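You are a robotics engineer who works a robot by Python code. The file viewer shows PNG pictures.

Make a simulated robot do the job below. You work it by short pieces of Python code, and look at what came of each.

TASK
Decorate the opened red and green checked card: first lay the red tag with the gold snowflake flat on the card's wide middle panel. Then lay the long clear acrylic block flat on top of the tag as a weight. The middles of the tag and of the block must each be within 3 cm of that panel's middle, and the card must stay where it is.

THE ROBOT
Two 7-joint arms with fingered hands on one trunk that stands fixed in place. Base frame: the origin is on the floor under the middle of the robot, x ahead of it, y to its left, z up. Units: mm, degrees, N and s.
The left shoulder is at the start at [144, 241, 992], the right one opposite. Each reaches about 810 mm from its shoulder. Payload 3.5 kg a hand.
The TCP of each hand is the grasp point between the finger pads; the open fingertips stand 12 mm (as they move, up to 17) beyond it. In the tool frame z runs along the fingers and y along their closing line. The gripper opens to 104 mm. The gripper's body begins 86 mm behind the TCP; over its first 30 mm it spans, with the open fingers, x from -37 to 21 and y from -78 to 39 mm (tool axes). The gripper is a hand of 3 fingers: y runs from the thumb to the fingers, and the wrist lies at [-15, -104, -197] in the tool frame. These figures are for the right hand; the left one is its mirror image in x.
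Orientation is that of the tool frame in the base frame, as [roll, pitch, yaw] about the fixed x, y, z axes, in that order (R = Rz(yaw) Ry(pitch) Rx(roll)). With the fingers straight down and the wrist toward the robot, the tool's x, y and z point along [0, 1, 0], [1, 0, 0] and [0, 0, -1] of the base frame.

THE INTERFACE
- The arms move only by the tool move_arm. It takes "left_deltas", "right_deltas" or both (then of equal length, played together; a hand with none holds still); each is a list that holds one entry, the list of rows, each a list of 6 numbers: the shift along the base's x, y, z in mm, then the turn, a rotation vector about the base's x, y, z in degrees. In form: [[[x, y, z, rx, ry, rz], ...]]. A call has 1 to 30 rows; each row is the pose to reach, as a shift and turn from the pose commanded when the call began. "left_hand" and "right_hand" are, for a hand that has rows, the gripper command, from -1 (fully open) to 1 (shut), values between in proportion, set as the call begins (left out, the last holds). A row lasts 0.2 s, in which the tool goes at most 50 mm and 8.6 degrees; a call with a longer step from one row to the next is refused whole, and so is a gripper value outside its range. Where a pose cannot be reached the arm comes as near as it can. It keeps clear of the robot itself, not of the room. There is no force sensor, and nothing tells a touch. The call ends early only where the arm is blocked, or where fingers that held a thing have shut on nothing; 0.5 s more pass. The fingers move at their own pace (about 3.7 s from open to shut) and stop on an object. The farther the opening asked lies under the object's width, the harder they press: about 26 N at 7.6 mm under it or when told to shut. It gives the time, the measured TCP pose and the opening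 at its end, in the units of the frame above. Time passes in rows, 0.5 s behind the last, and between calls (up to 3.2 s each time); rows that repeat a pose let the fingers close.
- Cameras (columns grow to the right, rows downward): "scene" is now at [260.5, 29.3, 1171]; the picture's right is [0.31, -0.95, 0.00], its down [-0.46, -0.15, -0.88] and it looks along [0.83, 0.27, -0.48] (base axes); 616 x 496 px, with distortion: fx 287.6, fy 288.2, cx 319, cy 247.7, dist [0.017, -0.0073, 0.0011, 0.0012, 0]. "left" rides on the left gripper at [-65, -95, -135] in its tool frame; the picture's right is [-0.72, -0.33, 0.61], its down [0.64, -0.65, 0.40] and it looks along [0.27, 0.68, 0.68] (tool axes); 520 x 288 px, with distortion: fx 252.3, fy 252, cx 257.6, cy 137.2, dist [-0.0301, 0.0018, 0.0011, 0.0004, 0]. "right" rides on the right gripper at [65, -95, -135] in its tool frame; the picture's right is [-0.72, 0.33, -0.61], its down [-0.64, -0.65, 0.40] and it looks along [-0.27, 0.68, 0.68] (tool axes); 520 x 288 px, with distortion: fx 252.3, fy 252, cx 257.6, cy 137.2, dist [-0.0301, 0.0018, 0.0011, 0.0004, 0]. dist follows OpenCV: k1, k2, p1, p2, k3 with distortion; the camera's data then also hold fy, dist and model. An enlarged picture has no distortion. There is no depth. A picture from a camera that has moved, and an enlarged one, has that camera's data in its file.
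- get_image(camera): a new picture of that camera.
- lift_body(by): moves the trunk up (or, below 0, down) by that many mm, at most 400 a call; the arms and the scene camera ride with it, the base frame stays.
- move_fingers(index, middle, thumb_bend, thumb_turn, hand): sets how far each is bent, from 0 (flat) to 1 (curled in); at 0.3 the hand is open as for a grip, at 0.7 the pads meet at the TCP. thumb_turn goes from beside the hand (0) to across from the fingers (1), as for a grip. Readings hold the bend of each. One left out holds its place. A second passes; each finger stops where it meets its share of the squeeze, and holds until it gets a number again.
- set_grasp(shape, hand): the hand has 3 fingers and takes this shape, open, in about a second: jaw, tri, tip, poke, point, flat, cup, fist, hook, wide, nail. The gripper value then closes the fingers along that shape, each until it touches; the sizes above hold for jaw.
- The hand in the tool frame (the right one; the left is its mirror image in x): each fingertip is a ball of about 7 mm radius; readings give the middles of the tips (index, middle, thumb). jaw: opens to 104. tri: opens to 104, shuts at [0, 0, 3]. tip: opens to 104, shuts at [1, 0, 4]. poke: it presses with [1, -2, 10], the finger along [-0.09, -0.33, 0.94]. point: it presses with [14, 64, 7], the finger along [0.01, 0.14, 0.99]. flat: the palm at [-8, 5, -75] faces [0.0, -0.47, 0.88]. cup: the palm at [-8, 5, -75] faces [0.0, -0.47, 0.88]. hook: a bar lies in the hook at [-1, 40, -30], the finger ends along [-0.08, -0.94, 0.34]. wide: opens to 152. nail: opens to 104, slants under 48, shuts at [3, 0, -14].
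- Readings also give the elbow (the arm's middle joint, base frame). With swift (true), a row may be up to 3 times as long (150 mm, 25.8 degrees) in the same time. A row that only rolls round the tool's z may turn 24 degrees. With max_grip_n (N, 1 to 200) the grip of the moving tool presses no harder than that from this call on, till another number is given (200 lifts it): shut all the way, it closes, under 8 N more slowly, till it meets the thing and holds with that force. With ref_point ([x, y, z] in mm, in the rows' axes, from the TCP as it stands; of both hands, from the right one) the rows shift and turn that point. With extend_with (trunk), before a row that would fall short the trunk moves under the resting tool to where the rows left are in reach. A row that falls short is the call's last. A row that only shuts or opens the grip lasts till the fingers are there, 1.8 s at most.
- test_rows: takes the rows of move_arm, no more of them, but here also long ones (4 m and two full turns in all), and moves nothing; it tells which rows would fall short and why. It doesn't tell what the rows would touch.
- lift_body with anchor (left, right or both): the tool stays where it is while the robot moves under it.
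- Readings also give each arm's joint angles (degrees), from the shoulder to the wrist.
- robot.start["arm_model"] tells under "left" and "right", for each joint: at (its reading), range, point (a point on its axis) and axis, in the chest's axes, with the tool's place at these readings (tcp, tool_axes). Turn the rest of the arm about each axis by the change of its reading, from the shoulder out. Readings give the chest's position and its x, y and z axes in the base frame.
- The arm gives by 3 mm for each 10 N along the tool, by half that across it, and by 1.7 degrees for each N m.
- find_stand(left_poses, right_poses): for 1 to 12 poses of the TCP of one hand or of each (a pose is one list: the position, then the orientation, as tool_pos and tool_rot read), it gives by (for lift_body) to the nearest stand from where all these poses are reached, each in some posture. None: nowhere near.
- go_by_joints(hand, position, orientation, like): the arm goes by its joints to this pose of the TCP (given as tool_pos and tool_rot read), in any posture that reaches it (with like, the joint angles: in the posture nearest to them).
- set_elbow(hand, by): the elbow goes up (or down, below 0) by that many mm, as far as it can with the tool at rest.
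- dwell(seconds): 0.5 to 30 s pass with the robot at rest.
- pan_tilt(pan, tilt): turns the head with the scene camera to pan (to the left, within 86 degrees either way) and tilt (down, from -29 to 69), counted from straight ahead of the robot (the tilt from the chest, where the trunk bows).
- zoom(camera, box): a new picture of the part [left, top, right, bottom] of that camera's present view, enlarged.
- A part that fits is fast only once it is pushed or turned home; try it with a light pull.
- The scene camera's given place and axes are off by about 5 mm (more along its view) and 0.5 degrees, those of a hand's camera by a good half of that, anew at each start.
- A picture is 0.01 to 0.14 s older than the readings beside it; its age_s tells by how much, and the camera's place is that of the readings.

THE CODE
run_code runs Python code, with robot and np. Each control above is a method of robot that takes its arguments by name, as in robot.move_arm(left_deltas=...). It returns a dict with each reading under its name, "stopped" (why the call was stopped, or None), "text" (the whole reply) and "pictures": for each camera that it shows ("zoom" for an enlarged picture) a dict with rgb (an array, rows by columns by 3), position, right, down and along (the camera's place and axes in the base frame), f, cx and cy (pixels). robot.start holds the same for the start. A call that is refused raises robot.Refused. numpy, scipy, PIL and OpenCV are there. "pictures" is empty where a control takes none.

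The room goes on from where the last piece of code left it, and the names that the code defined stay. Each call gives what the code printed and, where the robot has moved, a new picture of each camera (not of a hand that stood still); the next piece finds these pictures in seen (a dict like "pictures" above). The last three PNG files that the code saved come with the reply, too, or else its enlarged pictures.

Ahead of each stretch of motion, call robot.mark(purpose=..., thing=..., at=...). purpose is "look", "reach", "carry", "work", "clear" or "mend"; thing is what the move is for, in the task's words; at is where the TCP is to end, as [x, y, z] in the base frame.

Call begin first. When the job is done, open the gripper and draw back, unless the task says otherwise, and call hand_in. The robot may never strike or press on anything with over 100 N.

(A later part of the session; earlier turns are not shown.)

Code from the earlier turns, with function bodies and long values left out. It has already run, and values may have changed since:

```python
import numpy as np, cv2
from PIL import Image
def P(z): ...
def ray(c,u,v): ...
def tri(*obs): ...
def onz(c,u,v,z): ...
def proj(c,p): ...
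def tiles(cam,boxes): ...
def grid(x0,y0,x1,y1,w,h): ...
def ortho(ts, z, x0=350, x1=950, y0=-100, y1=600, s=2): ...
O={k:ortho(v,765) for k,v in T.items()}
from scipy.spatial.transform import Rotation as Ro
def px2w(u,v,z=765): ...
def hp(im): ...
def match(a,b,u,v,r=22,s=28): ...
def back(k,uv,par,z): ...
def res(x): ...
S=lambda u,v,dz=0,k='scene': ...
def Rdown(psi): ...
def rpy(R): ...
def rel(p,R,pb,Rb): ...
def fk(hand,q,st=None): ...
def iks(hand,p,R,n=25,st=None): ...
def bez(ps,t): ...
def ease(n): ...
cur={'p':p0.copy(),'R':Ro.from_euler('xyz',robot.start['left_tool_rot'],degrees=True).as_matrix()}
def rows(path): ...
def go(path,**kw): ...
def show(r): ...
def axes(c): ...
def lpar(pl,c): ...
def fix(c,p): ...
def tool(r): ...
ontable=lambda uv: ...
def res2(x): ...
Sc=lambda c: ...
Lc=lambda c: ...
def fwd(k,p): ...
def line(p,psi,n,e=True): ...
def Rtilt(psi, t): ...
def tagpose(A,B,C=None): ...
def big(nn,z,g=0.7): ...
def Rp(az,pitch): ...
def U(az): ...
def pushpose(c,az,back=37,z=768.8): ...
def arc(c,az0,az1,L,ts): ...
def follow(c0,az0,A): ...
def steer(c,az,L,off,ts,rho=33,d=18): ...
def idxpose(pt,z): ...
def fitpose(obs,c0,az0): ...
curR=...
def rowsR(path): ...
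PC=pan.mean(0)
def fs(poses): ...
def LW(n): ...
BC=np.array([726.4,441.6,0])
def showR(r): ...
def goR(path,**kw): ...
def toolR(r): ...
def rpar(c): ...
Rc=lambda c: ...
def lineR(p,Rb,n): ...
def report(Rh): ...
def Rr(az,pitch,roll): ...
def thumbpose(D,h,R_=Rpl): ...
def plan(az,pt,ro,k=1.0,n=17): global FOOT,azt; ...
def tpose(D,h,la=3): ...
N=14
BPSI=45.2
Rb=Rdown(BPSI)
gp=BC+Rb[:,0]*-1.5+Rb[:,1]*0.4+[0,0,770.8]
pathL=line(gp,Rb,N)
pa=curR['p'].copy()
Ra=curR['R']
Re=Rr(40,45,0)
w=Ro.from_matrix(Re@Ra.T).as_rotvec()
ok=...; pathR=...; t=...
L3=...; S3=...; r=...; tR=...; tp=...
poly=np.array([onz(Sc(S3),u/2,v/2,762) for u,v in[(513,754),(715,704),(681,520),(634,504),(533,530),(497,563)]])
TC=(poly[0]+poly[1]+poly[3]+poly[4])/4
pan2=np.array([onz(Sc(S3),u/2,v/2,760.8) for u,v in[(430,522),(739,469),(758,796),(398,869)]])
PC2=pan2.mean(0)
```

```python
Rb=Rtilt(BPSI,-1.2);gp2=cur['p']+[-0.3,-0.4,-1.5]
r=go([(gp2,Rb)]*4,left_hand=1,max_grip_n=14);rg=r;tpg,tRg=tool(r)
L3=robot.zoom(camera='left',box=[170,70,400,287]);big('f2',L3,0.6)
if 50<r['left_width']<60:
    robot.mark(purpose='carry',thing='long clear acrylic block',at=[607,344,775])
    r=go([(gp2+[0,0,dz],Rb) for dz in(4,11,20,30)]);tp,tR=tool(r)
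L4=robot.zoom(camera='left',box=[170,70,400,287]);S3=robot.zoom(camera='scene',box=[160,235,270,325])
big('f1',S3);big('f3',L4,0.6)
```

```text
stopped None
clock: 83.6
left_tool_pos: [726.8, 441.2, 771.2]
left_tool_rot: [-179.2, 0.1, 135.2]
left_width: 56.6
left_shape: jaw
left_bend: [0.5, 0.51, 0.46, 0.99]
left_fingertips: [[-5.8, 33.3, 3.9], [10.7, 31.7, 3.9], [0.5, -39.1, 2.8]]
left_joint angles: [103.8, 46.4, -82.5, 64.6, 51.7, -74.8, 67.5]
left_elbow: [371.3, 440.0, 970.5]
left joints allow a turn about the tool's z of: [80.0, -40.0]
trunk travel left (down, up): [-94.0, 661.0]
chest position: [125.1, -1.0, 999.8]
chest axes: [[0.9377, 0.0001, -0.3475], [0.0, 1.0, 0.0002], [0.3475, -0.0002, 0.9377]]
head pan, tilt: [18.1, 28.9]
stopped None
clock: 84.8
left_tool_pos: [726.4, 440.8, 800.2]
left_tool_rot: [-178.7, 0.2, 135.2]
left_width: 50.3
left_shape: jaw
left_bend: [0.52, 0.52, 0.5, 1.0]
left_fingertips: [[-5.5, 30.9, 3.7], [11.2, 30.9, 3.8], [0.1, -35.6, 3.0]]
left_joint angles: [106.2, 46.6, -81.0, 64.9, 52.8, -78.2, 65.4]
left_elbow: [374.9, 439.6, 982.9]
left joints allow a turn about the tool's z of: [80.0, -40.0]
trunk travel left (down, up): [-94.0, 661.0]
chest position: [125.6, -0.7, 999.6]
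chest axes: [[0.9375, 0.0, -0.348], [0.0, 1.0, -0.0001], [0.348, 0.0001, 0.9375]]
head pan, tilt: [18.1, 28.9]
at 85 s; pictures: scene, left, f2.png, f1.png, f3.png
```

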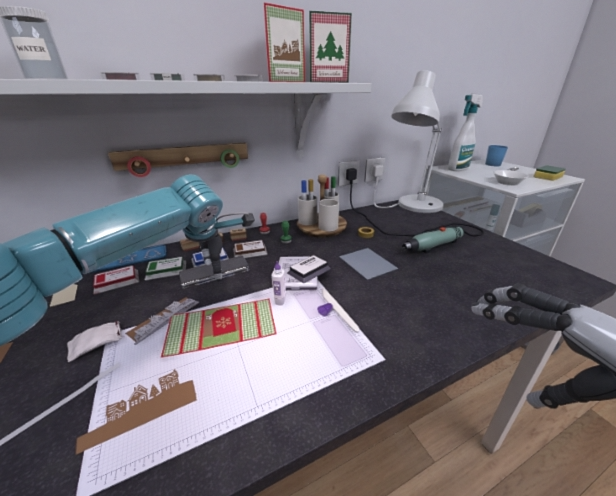

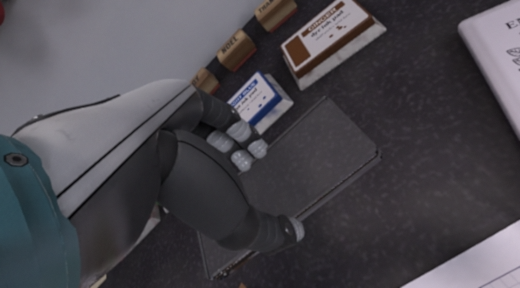

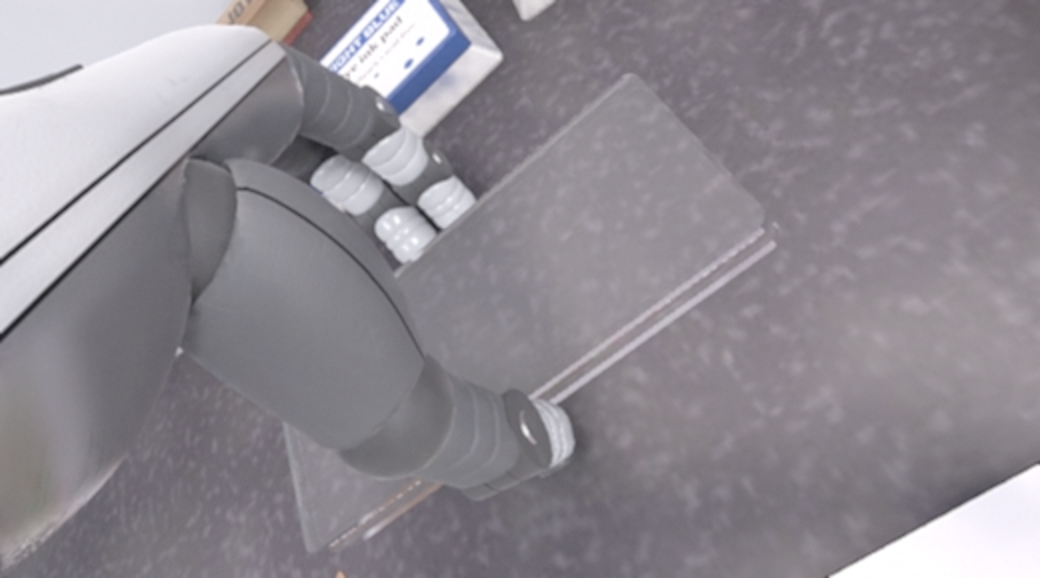

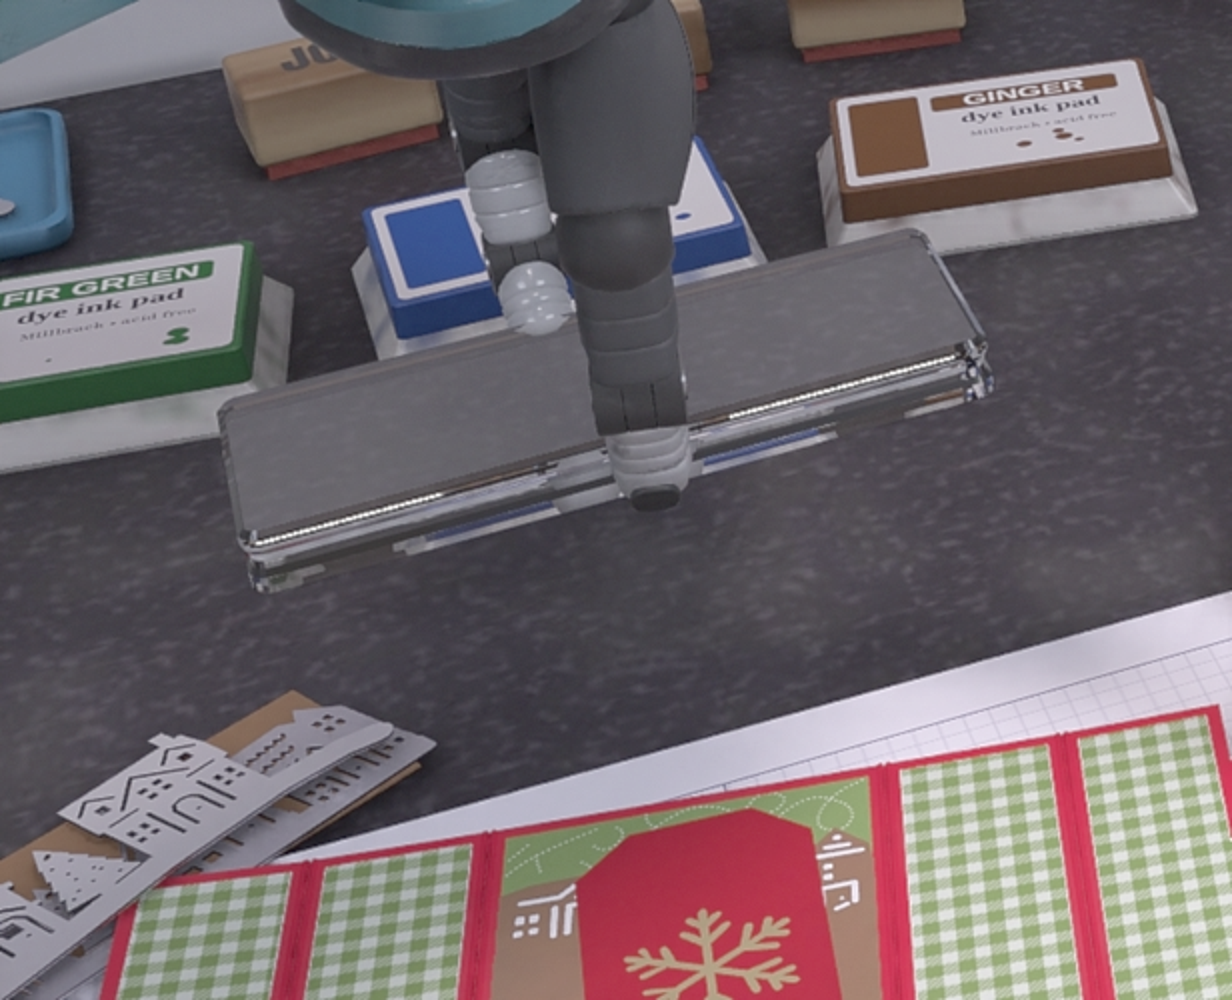

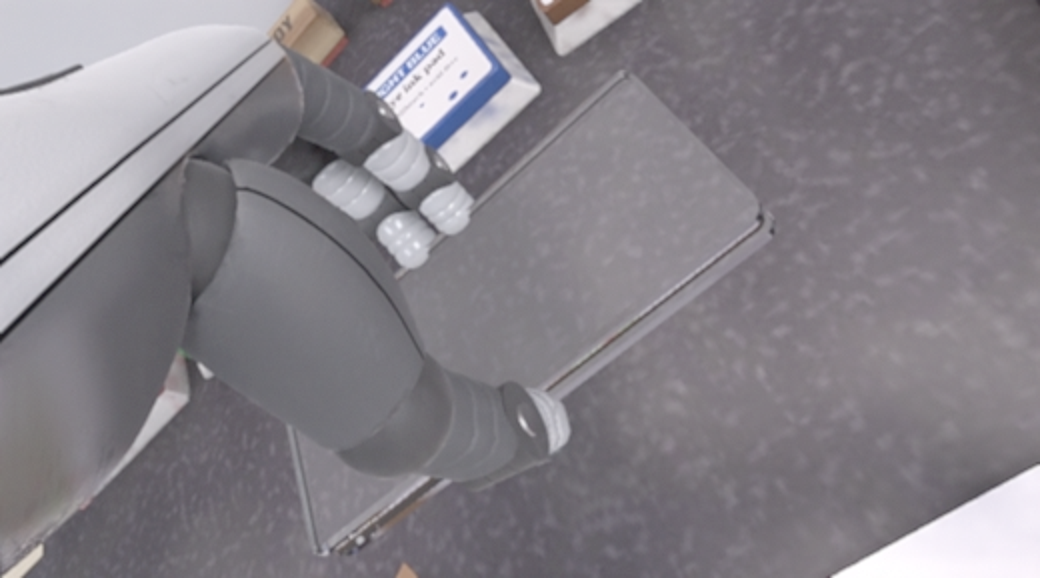

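```python
PPSI=-54;Rb2=Rtilt(PPSI,-0.8);BT=np.array([607.5,344,0])
pe=BT-Rb2[:,0]*1.8+Rb2[:,1]*1.2;pe[2]=783
pa=cur['p'].copy();Ra=cur['R']
path=[(bez([pa,pa+[-30,-25,18],pe+[0,0,38],pe],t),Rtilt(BPSI+(PPSI-BPSI)*min(1,t*1.06),-1.2+0.4*t)) for t in ease(17)]
t=robot.test_rows(left_deltas=rows(path+[(pe-[0,0,10],Rb2)]))['text'];print(t)
if t.startswith('every'):
    r=go(path);tp,tR=tool(r)
    L4=robot.zoom(camera='left',box=[170,70,400,287]);S3=robot.zoom(camera='scene',box=[170,280,280,370]);R4=robot.zoom(camera='right',box=[50,62,150,125])
    big('f1',S3);big('f2',L4,0.8);big('f3',R4,0.8)
```

```text
every row is in reach
left fingertips at the last pose, as now bent (base frame): [[619.0, 314.0, 768.0], [633.0, 324.0, 768.0], [585.0, 372.0, 770.0]]
stopped None
clock: 88.7
left_tool_pos: [606.6, 341.7, 783.2]
left_tool_rot: [-179.2, 0.1, 36.0]
left_width: 50.2
left_shape: jaw
left_bend: [0.52, 0.52, 0.5, 1.0]
left_fingertips: [[-6.5, 30.0, 4.0], [11.2, 30.9, 3.8], [0.3, -37.5, 3.0]]
left_joint angles: [97.9, 66.5, -74.7, 88.0, 106.2, -63.9, -37.7]
left_elbow: [286.3, 506.0, 966.0]
left joints allow a turn about the tool's z of: [80.0, -220.0]
trunk travel left (down, up): [-94.0, 661.0]
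chest position: [124.7, 0.1, 998.4]
chest axes: [[0.937, 0.0, -0.3494], [0.0, 1.0, 0.0], [0.3494, 0.0, 0.937]]
head pan, tilt: [18.1, 28.9]
at 89 s; pictures: scene, left, f1.png, f2.png, f3.png
```

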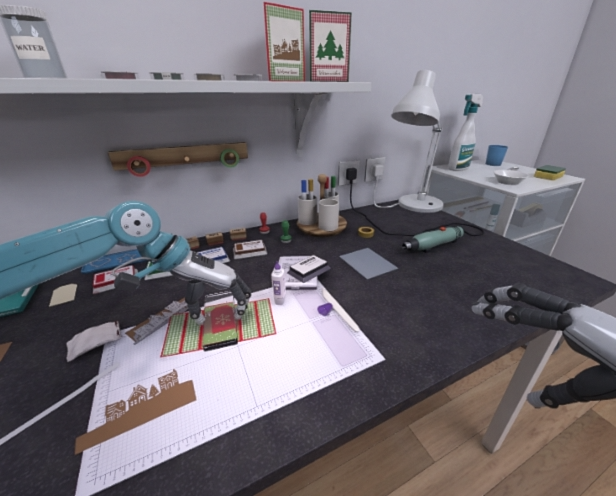

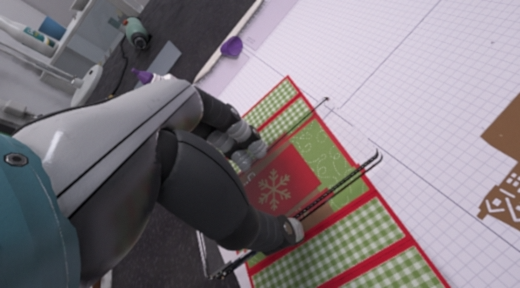

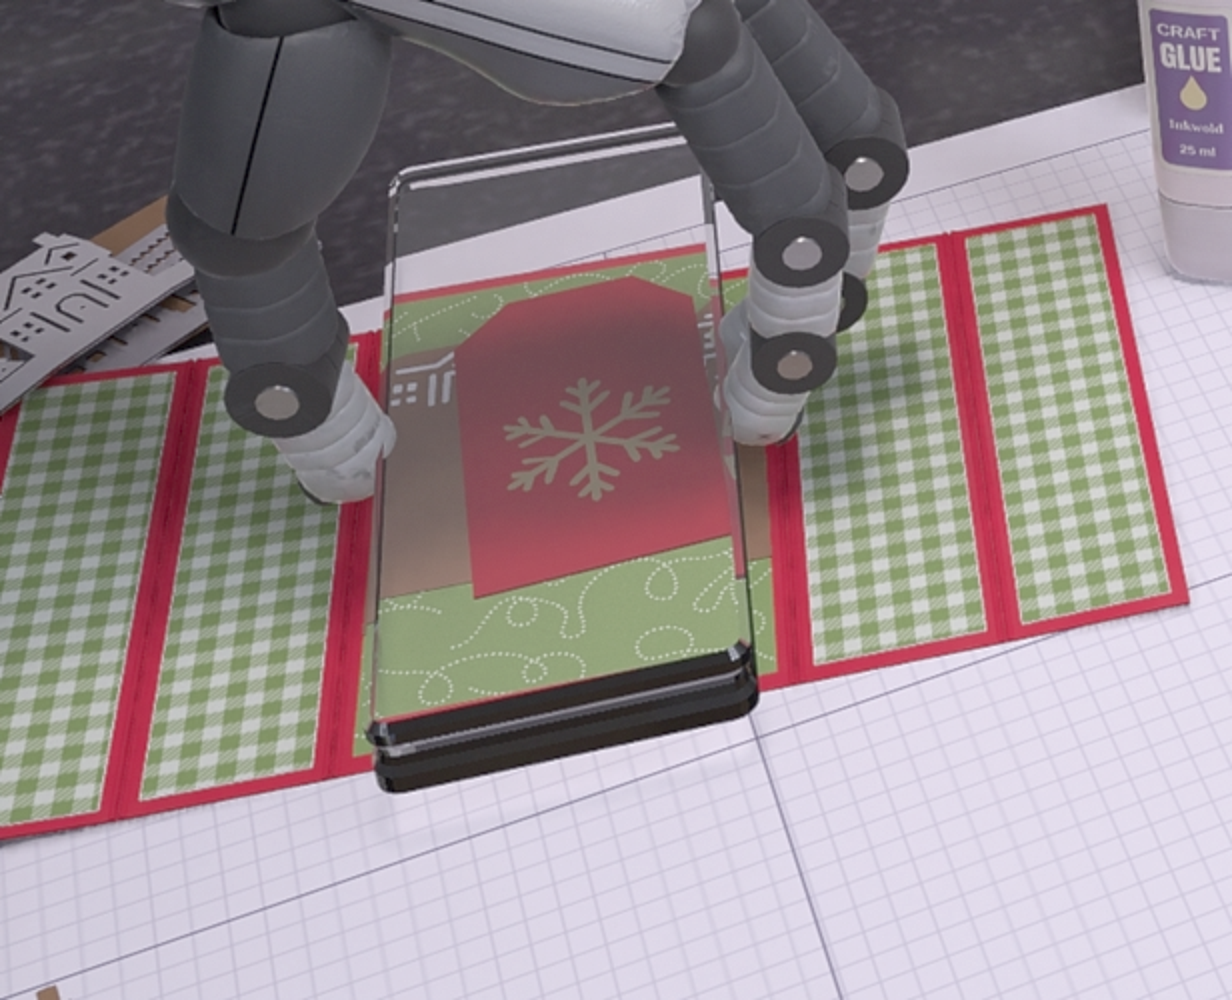

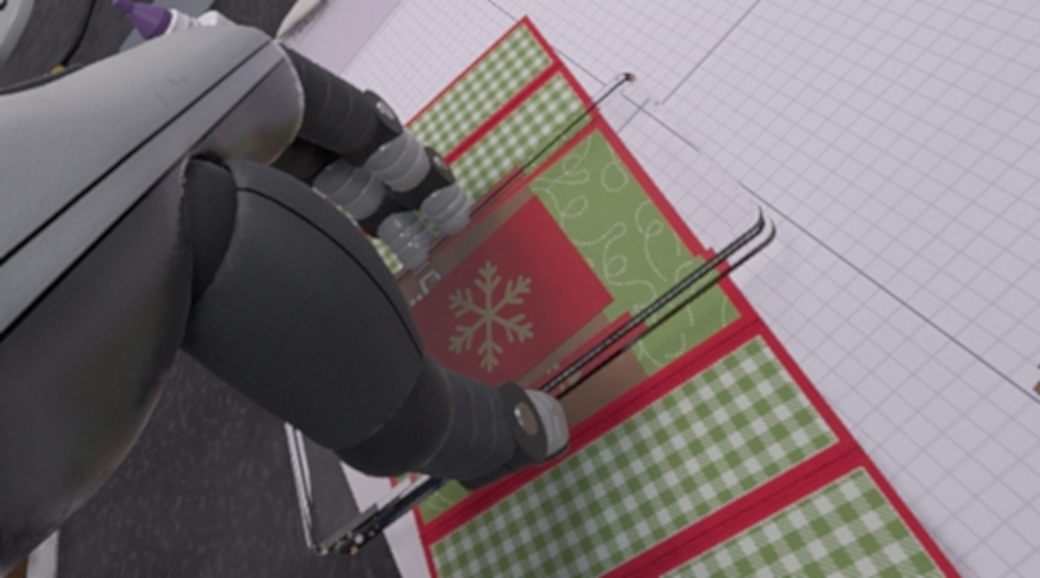

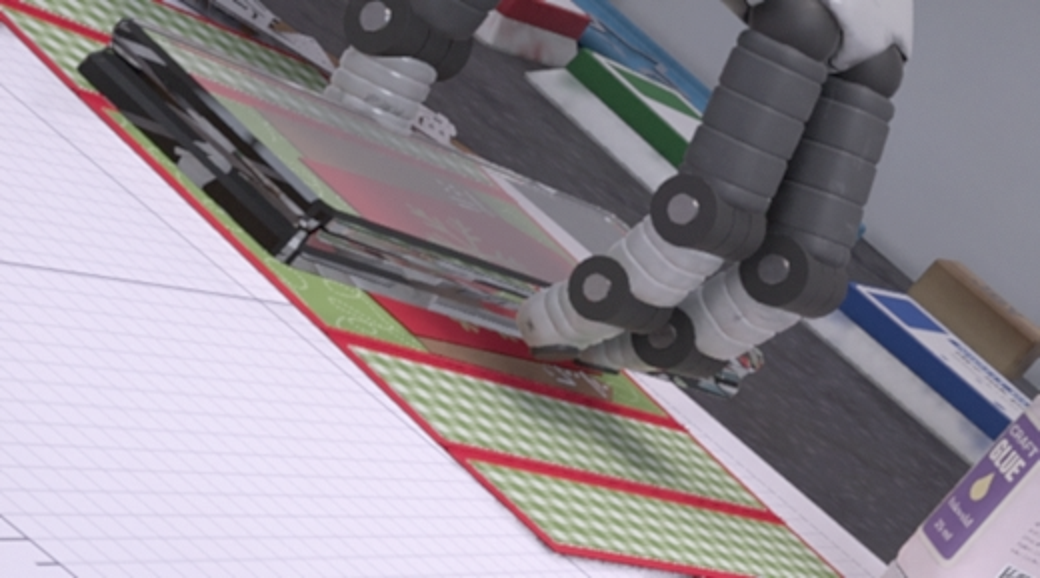

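```python
q=[tri((Sc(S3),a[0]/2,a[1]/2),(Lc(L4),b[0]/2,b[1]/2)) for a,b in[((372,728),(763,215)),((746,645),(628,72)),((395,172),(318,552))]];print(q)
bc=(q[1][0]+q[2][0])/2;print('block middle',bc,bc-PC2,bc-TC)
zs=[a[0][2] for a in q]
if np.ptp(zs)<4 and np.linalg.norm((bc-BT)[:2])<6:
    pd=cur['p']+np.r_[(BT-bc)[:2]*0.7,0];pd[2]=774.4
    r=go(line(pd,Rb2,4))
    pe=np.array([500,450,930.])
    robot.mark(purpose='clear',thing='long clear acrylic block',at=pe.tolist())
    r=go([(pd,Rb2)],left_hand=1-2*74/104)
    S3=robot.zoom(camera='scene',box=[170,280,280,370]);R4=robot.zoom(camera='right',box=[50,62,150,125])
    big('f1',S3);big('f3',R4,0.8)
```

```text
[(array([531.4, 325. , 783.4]), [0.6, 0.6]), (array([563.7, 280.6, 783.1]), [1.0, 1.0]), (array([646.8, 409.2, 780.7]), [1.0, 1.0])]
block middle [605.25 344.9  781.9 ] [ 2.275  1.925 21.1  ] [-6.6  -0.15 19.9 ]
stopped None
clock: 89.7
left_tool_pos: [607.3, 341.2, 776.9]
left_tool_rot: [-179.3, 0.1, 35.9]
left_width: 50.3
left_shape: jaw
left_bend: [0.52, 0.52, 0.49, 1.0]
left_fingertips: [[-6.5, 30.0, 4.0], [11.2, 30.9, 3.8], [0.3, -37.5, 3.0]]
left_joint angles: [96.9, 66.1, -74.7, 87.7, 106.0, -62.8, -38.1]
left_elbow: [288.6, 504.0, 967.3]
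left joints allow a turn about the tool's z of: [80.0, -210.0]
trunk travel left (down, up): [-94.0, 661.0]
chest position: [124.4, -0.0, 998.5]
chest axes: [[0.9372, 0.0, -0.3489], [0.0, 1.0, 0.0001], [0.3489, -0.0001, 0.9372]]
head pan, tilt: [18.1, 28.9]
stopped None
clock: 91.3
left_tool_pos: [607.6, 342.4, 775.9]
left_tool_rot: [-179.6, 0.1, 36.0]
left_width: 77.0
left_shape: jaw
left_bend: [0.41, 0.38, 0.41, 0.99]
left_fingertips: [[-6.7, 44.9, 3.9], [10.4, 49.5, 2.6], [-0.2, -45.2, 3.3]]
left_joint angles: [96.7, 66.2, -74.6, 87.7, 106.1, -62.5, -38.4]
left_elbow: [287.8, 504.5, 965.8]
left joints allow a turn about the tool's z of: [80.0, -210.0]
trunk travel left (down, up): [-94.0, 661.0]
chest position: [124.4, -0.0, 998.4]
chest axes: [[0.9371, 0.0, -0.349], [0.0, 1.0, 0.0001], [0.349, -0.0001, 0.9371]]
head pan, tilt: [18.1, 28.9]
at 91 s; pictures: scene, left, f1.png, f3.png
```

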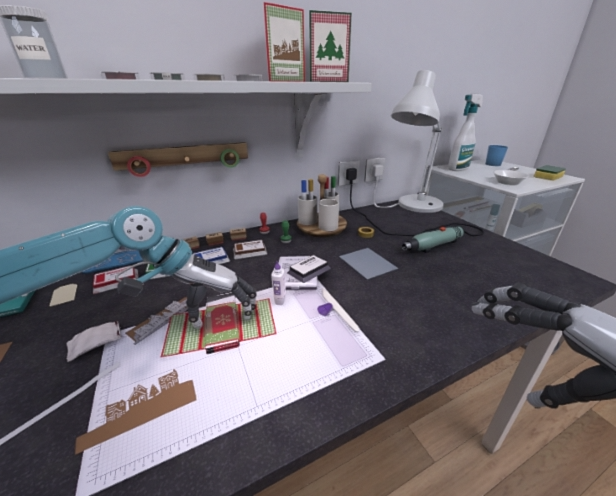

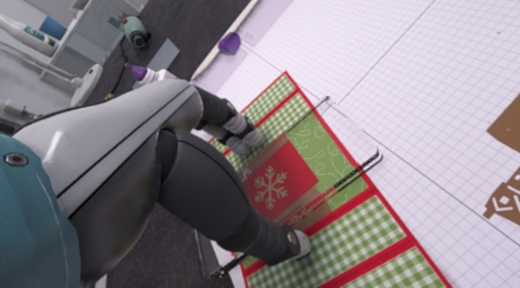

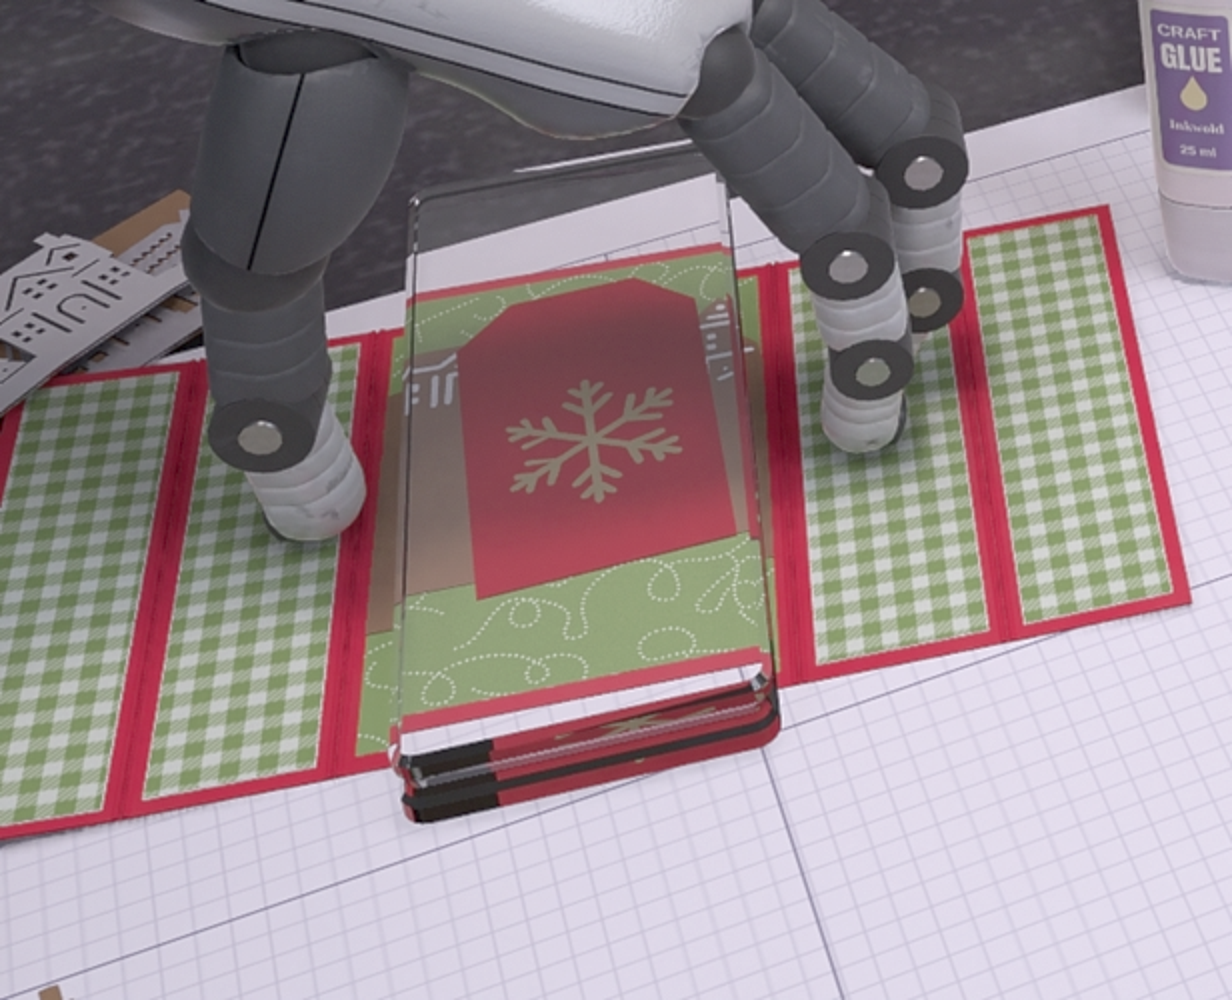

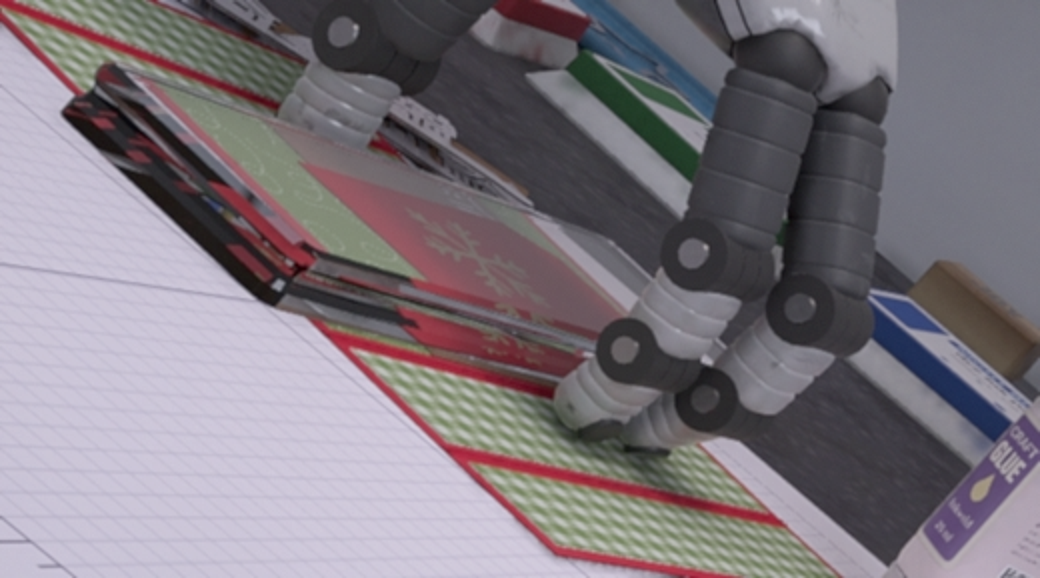

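```python
pa=cur['p'].copy();pe=np.array([530,440,920.])
path=[(bez([pa,pa+[0,0,90],pe],t),Rb2) for t in ease(9)]
t=robot.test_rows(left_deltas=rows(path))['text'];print(t[:120])
if t.startswith('every'):
    robot.mark(purpose='clear',thing='long clear acrylic block',at=pe.tolist())
    r=go(path,left_hand=-1)
S3=robot.zoom(camera='scene',box=[158,280,288,375]);R4=robot.zoom(camera='right',box=[50,62,150,125])
big('f1',S3);big('f3',R4,0.8)
T2=tiles('scene',grid(60,230,480,495,120,96));O2=ortho(T2,765)
Image.fromarray(((O2.astype(int)+O['scene'])//2).astype(np.uint8)).save('blend.png')
```

```text
every row is in reach
left fingertips at the last pose, as now bent (base frame): [[551.0, 401.0, 915.0], [566.0, 407.0,
stopped None
clock: 93.5
left_tool_pos: [530.3, 440.5, 919.2]
left_tool_rot: [-179.4, 0.2, 36.0]
left_width: 103.5
left_shape: jaw
left_bend: [0.3, 0.3, 0.3, 0.97]
left_fingertips: [[-5.5, 57.8, 3.6], [11.3, 58.4, 3.9], [-0.2, -59.0, 2.6]]
left_joint angles: [110.2, 79.2, -65.7, 86.0, 114.2, -88.1, -42.4]
left_elbow: [227.0, 532.0, 1003.7]
left joints allow a turn about the tool's z of: [50.0, -200.0]
trunk travel left (down, up): [-94.0, 661.0]
chest position: [126.6, -0.7, 1000.8]
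chest axes: [[0.9377, 0.0, -0.3474], [0.0, 1.0, 0.0], [0.3474, 0.0, 0.9377]]
head pan, tilt: [18.1, 28.9]
at 94 s; pictures: scene, left, f1.png, f3.png, blend.png
```

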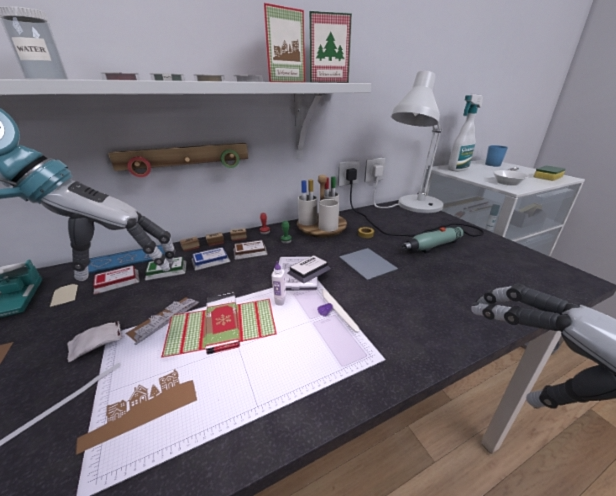

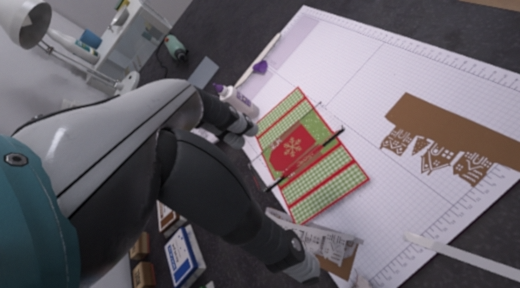

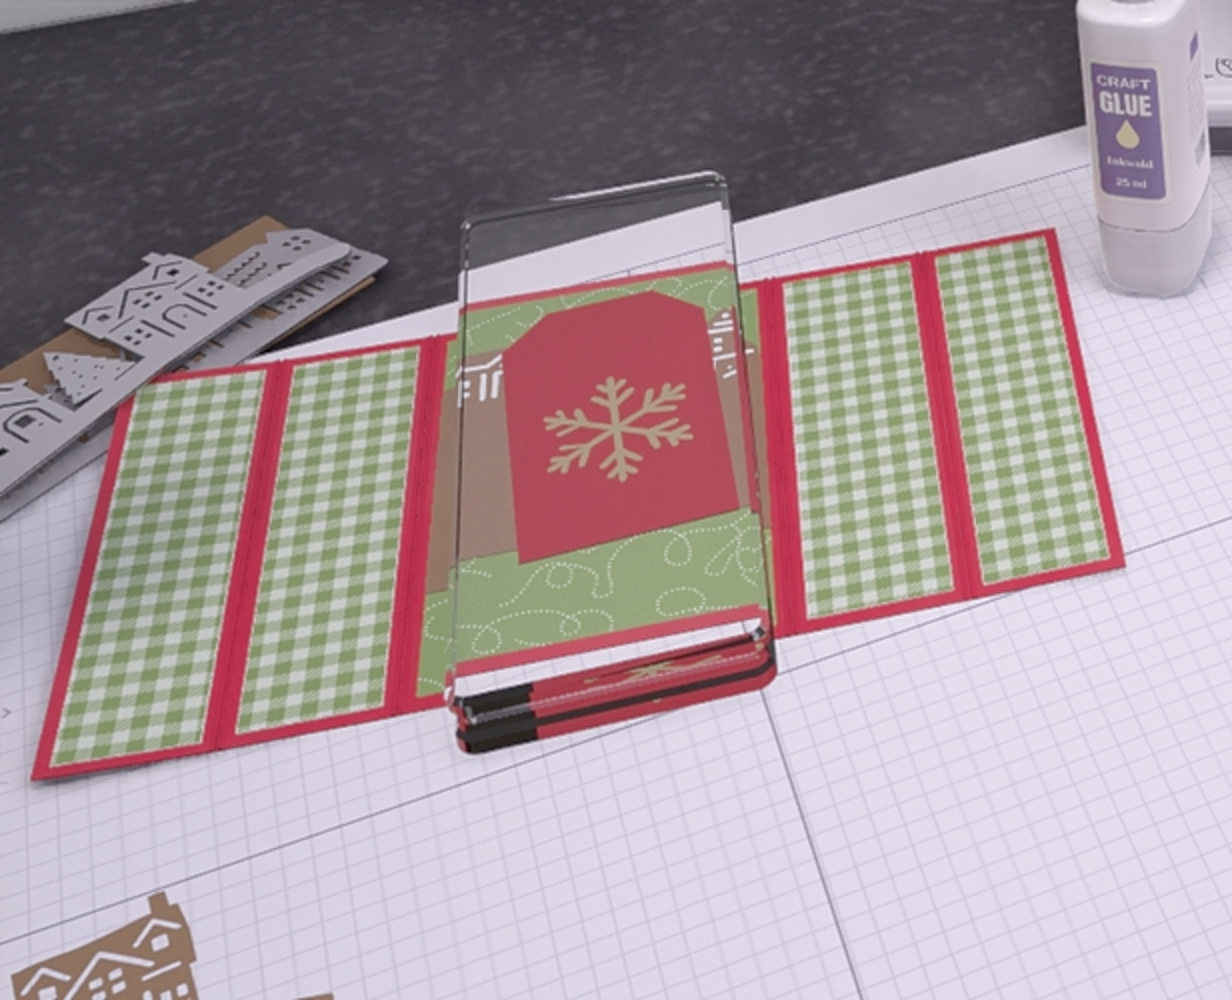

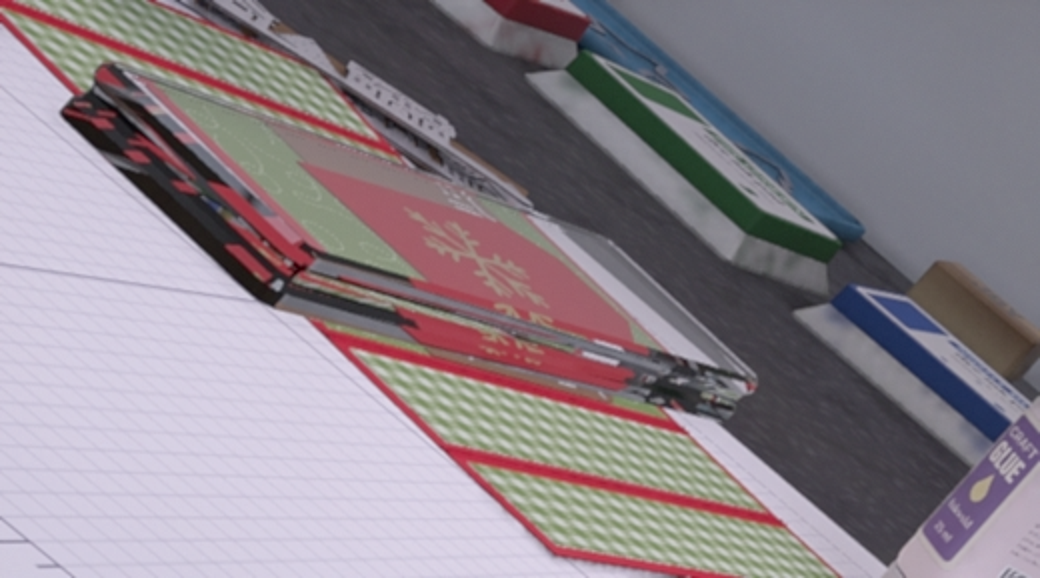

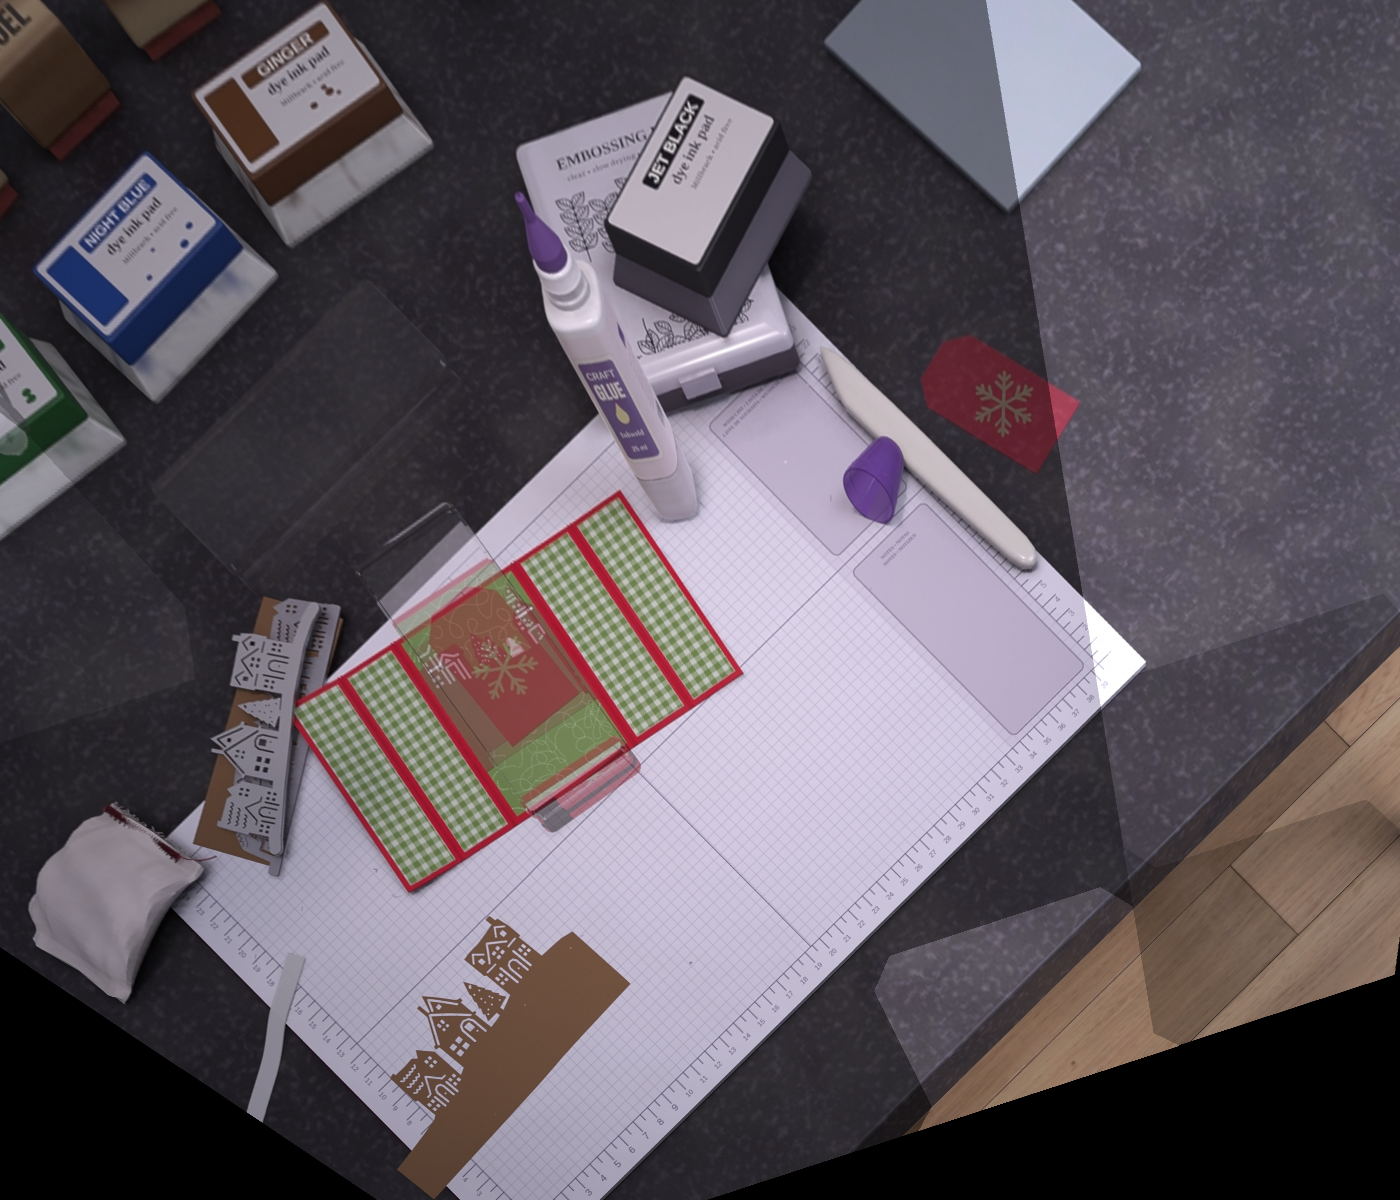

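```python
q=[tri((Sc(S3),a[0]/2,a[1]/2),(Rc(R4),b[0]/2,b[1]/2)) for a,b in[((453,703),(107,65)),((767,626),(312,249)),((724,171),(757,378)),((461,219),(608,240))]];print(q)
bc=np.mean([a[0] for a in q],0);print('block middle',bc,'from panel middle',np.linalg.norm((bc-PC2)[:2]))
```

```text
[(array([534.7, 323.7, 775.1]), [1.1, 1.1]), (array([566.6, 278.5, 777. ]), [0.6, 0.6]), (array([682. , 361.4, 777.6]), [0.9, 0.9]), (array([652.2, 410. , 775.2]), [2.2, 2.2])]
block middle [608.875 343.4   776.225] from panel middle 5.915287397920725
at 94 s; pictures: none, as the robot has not moved
```

Request:
hand_in()

```text
Handed in.
```

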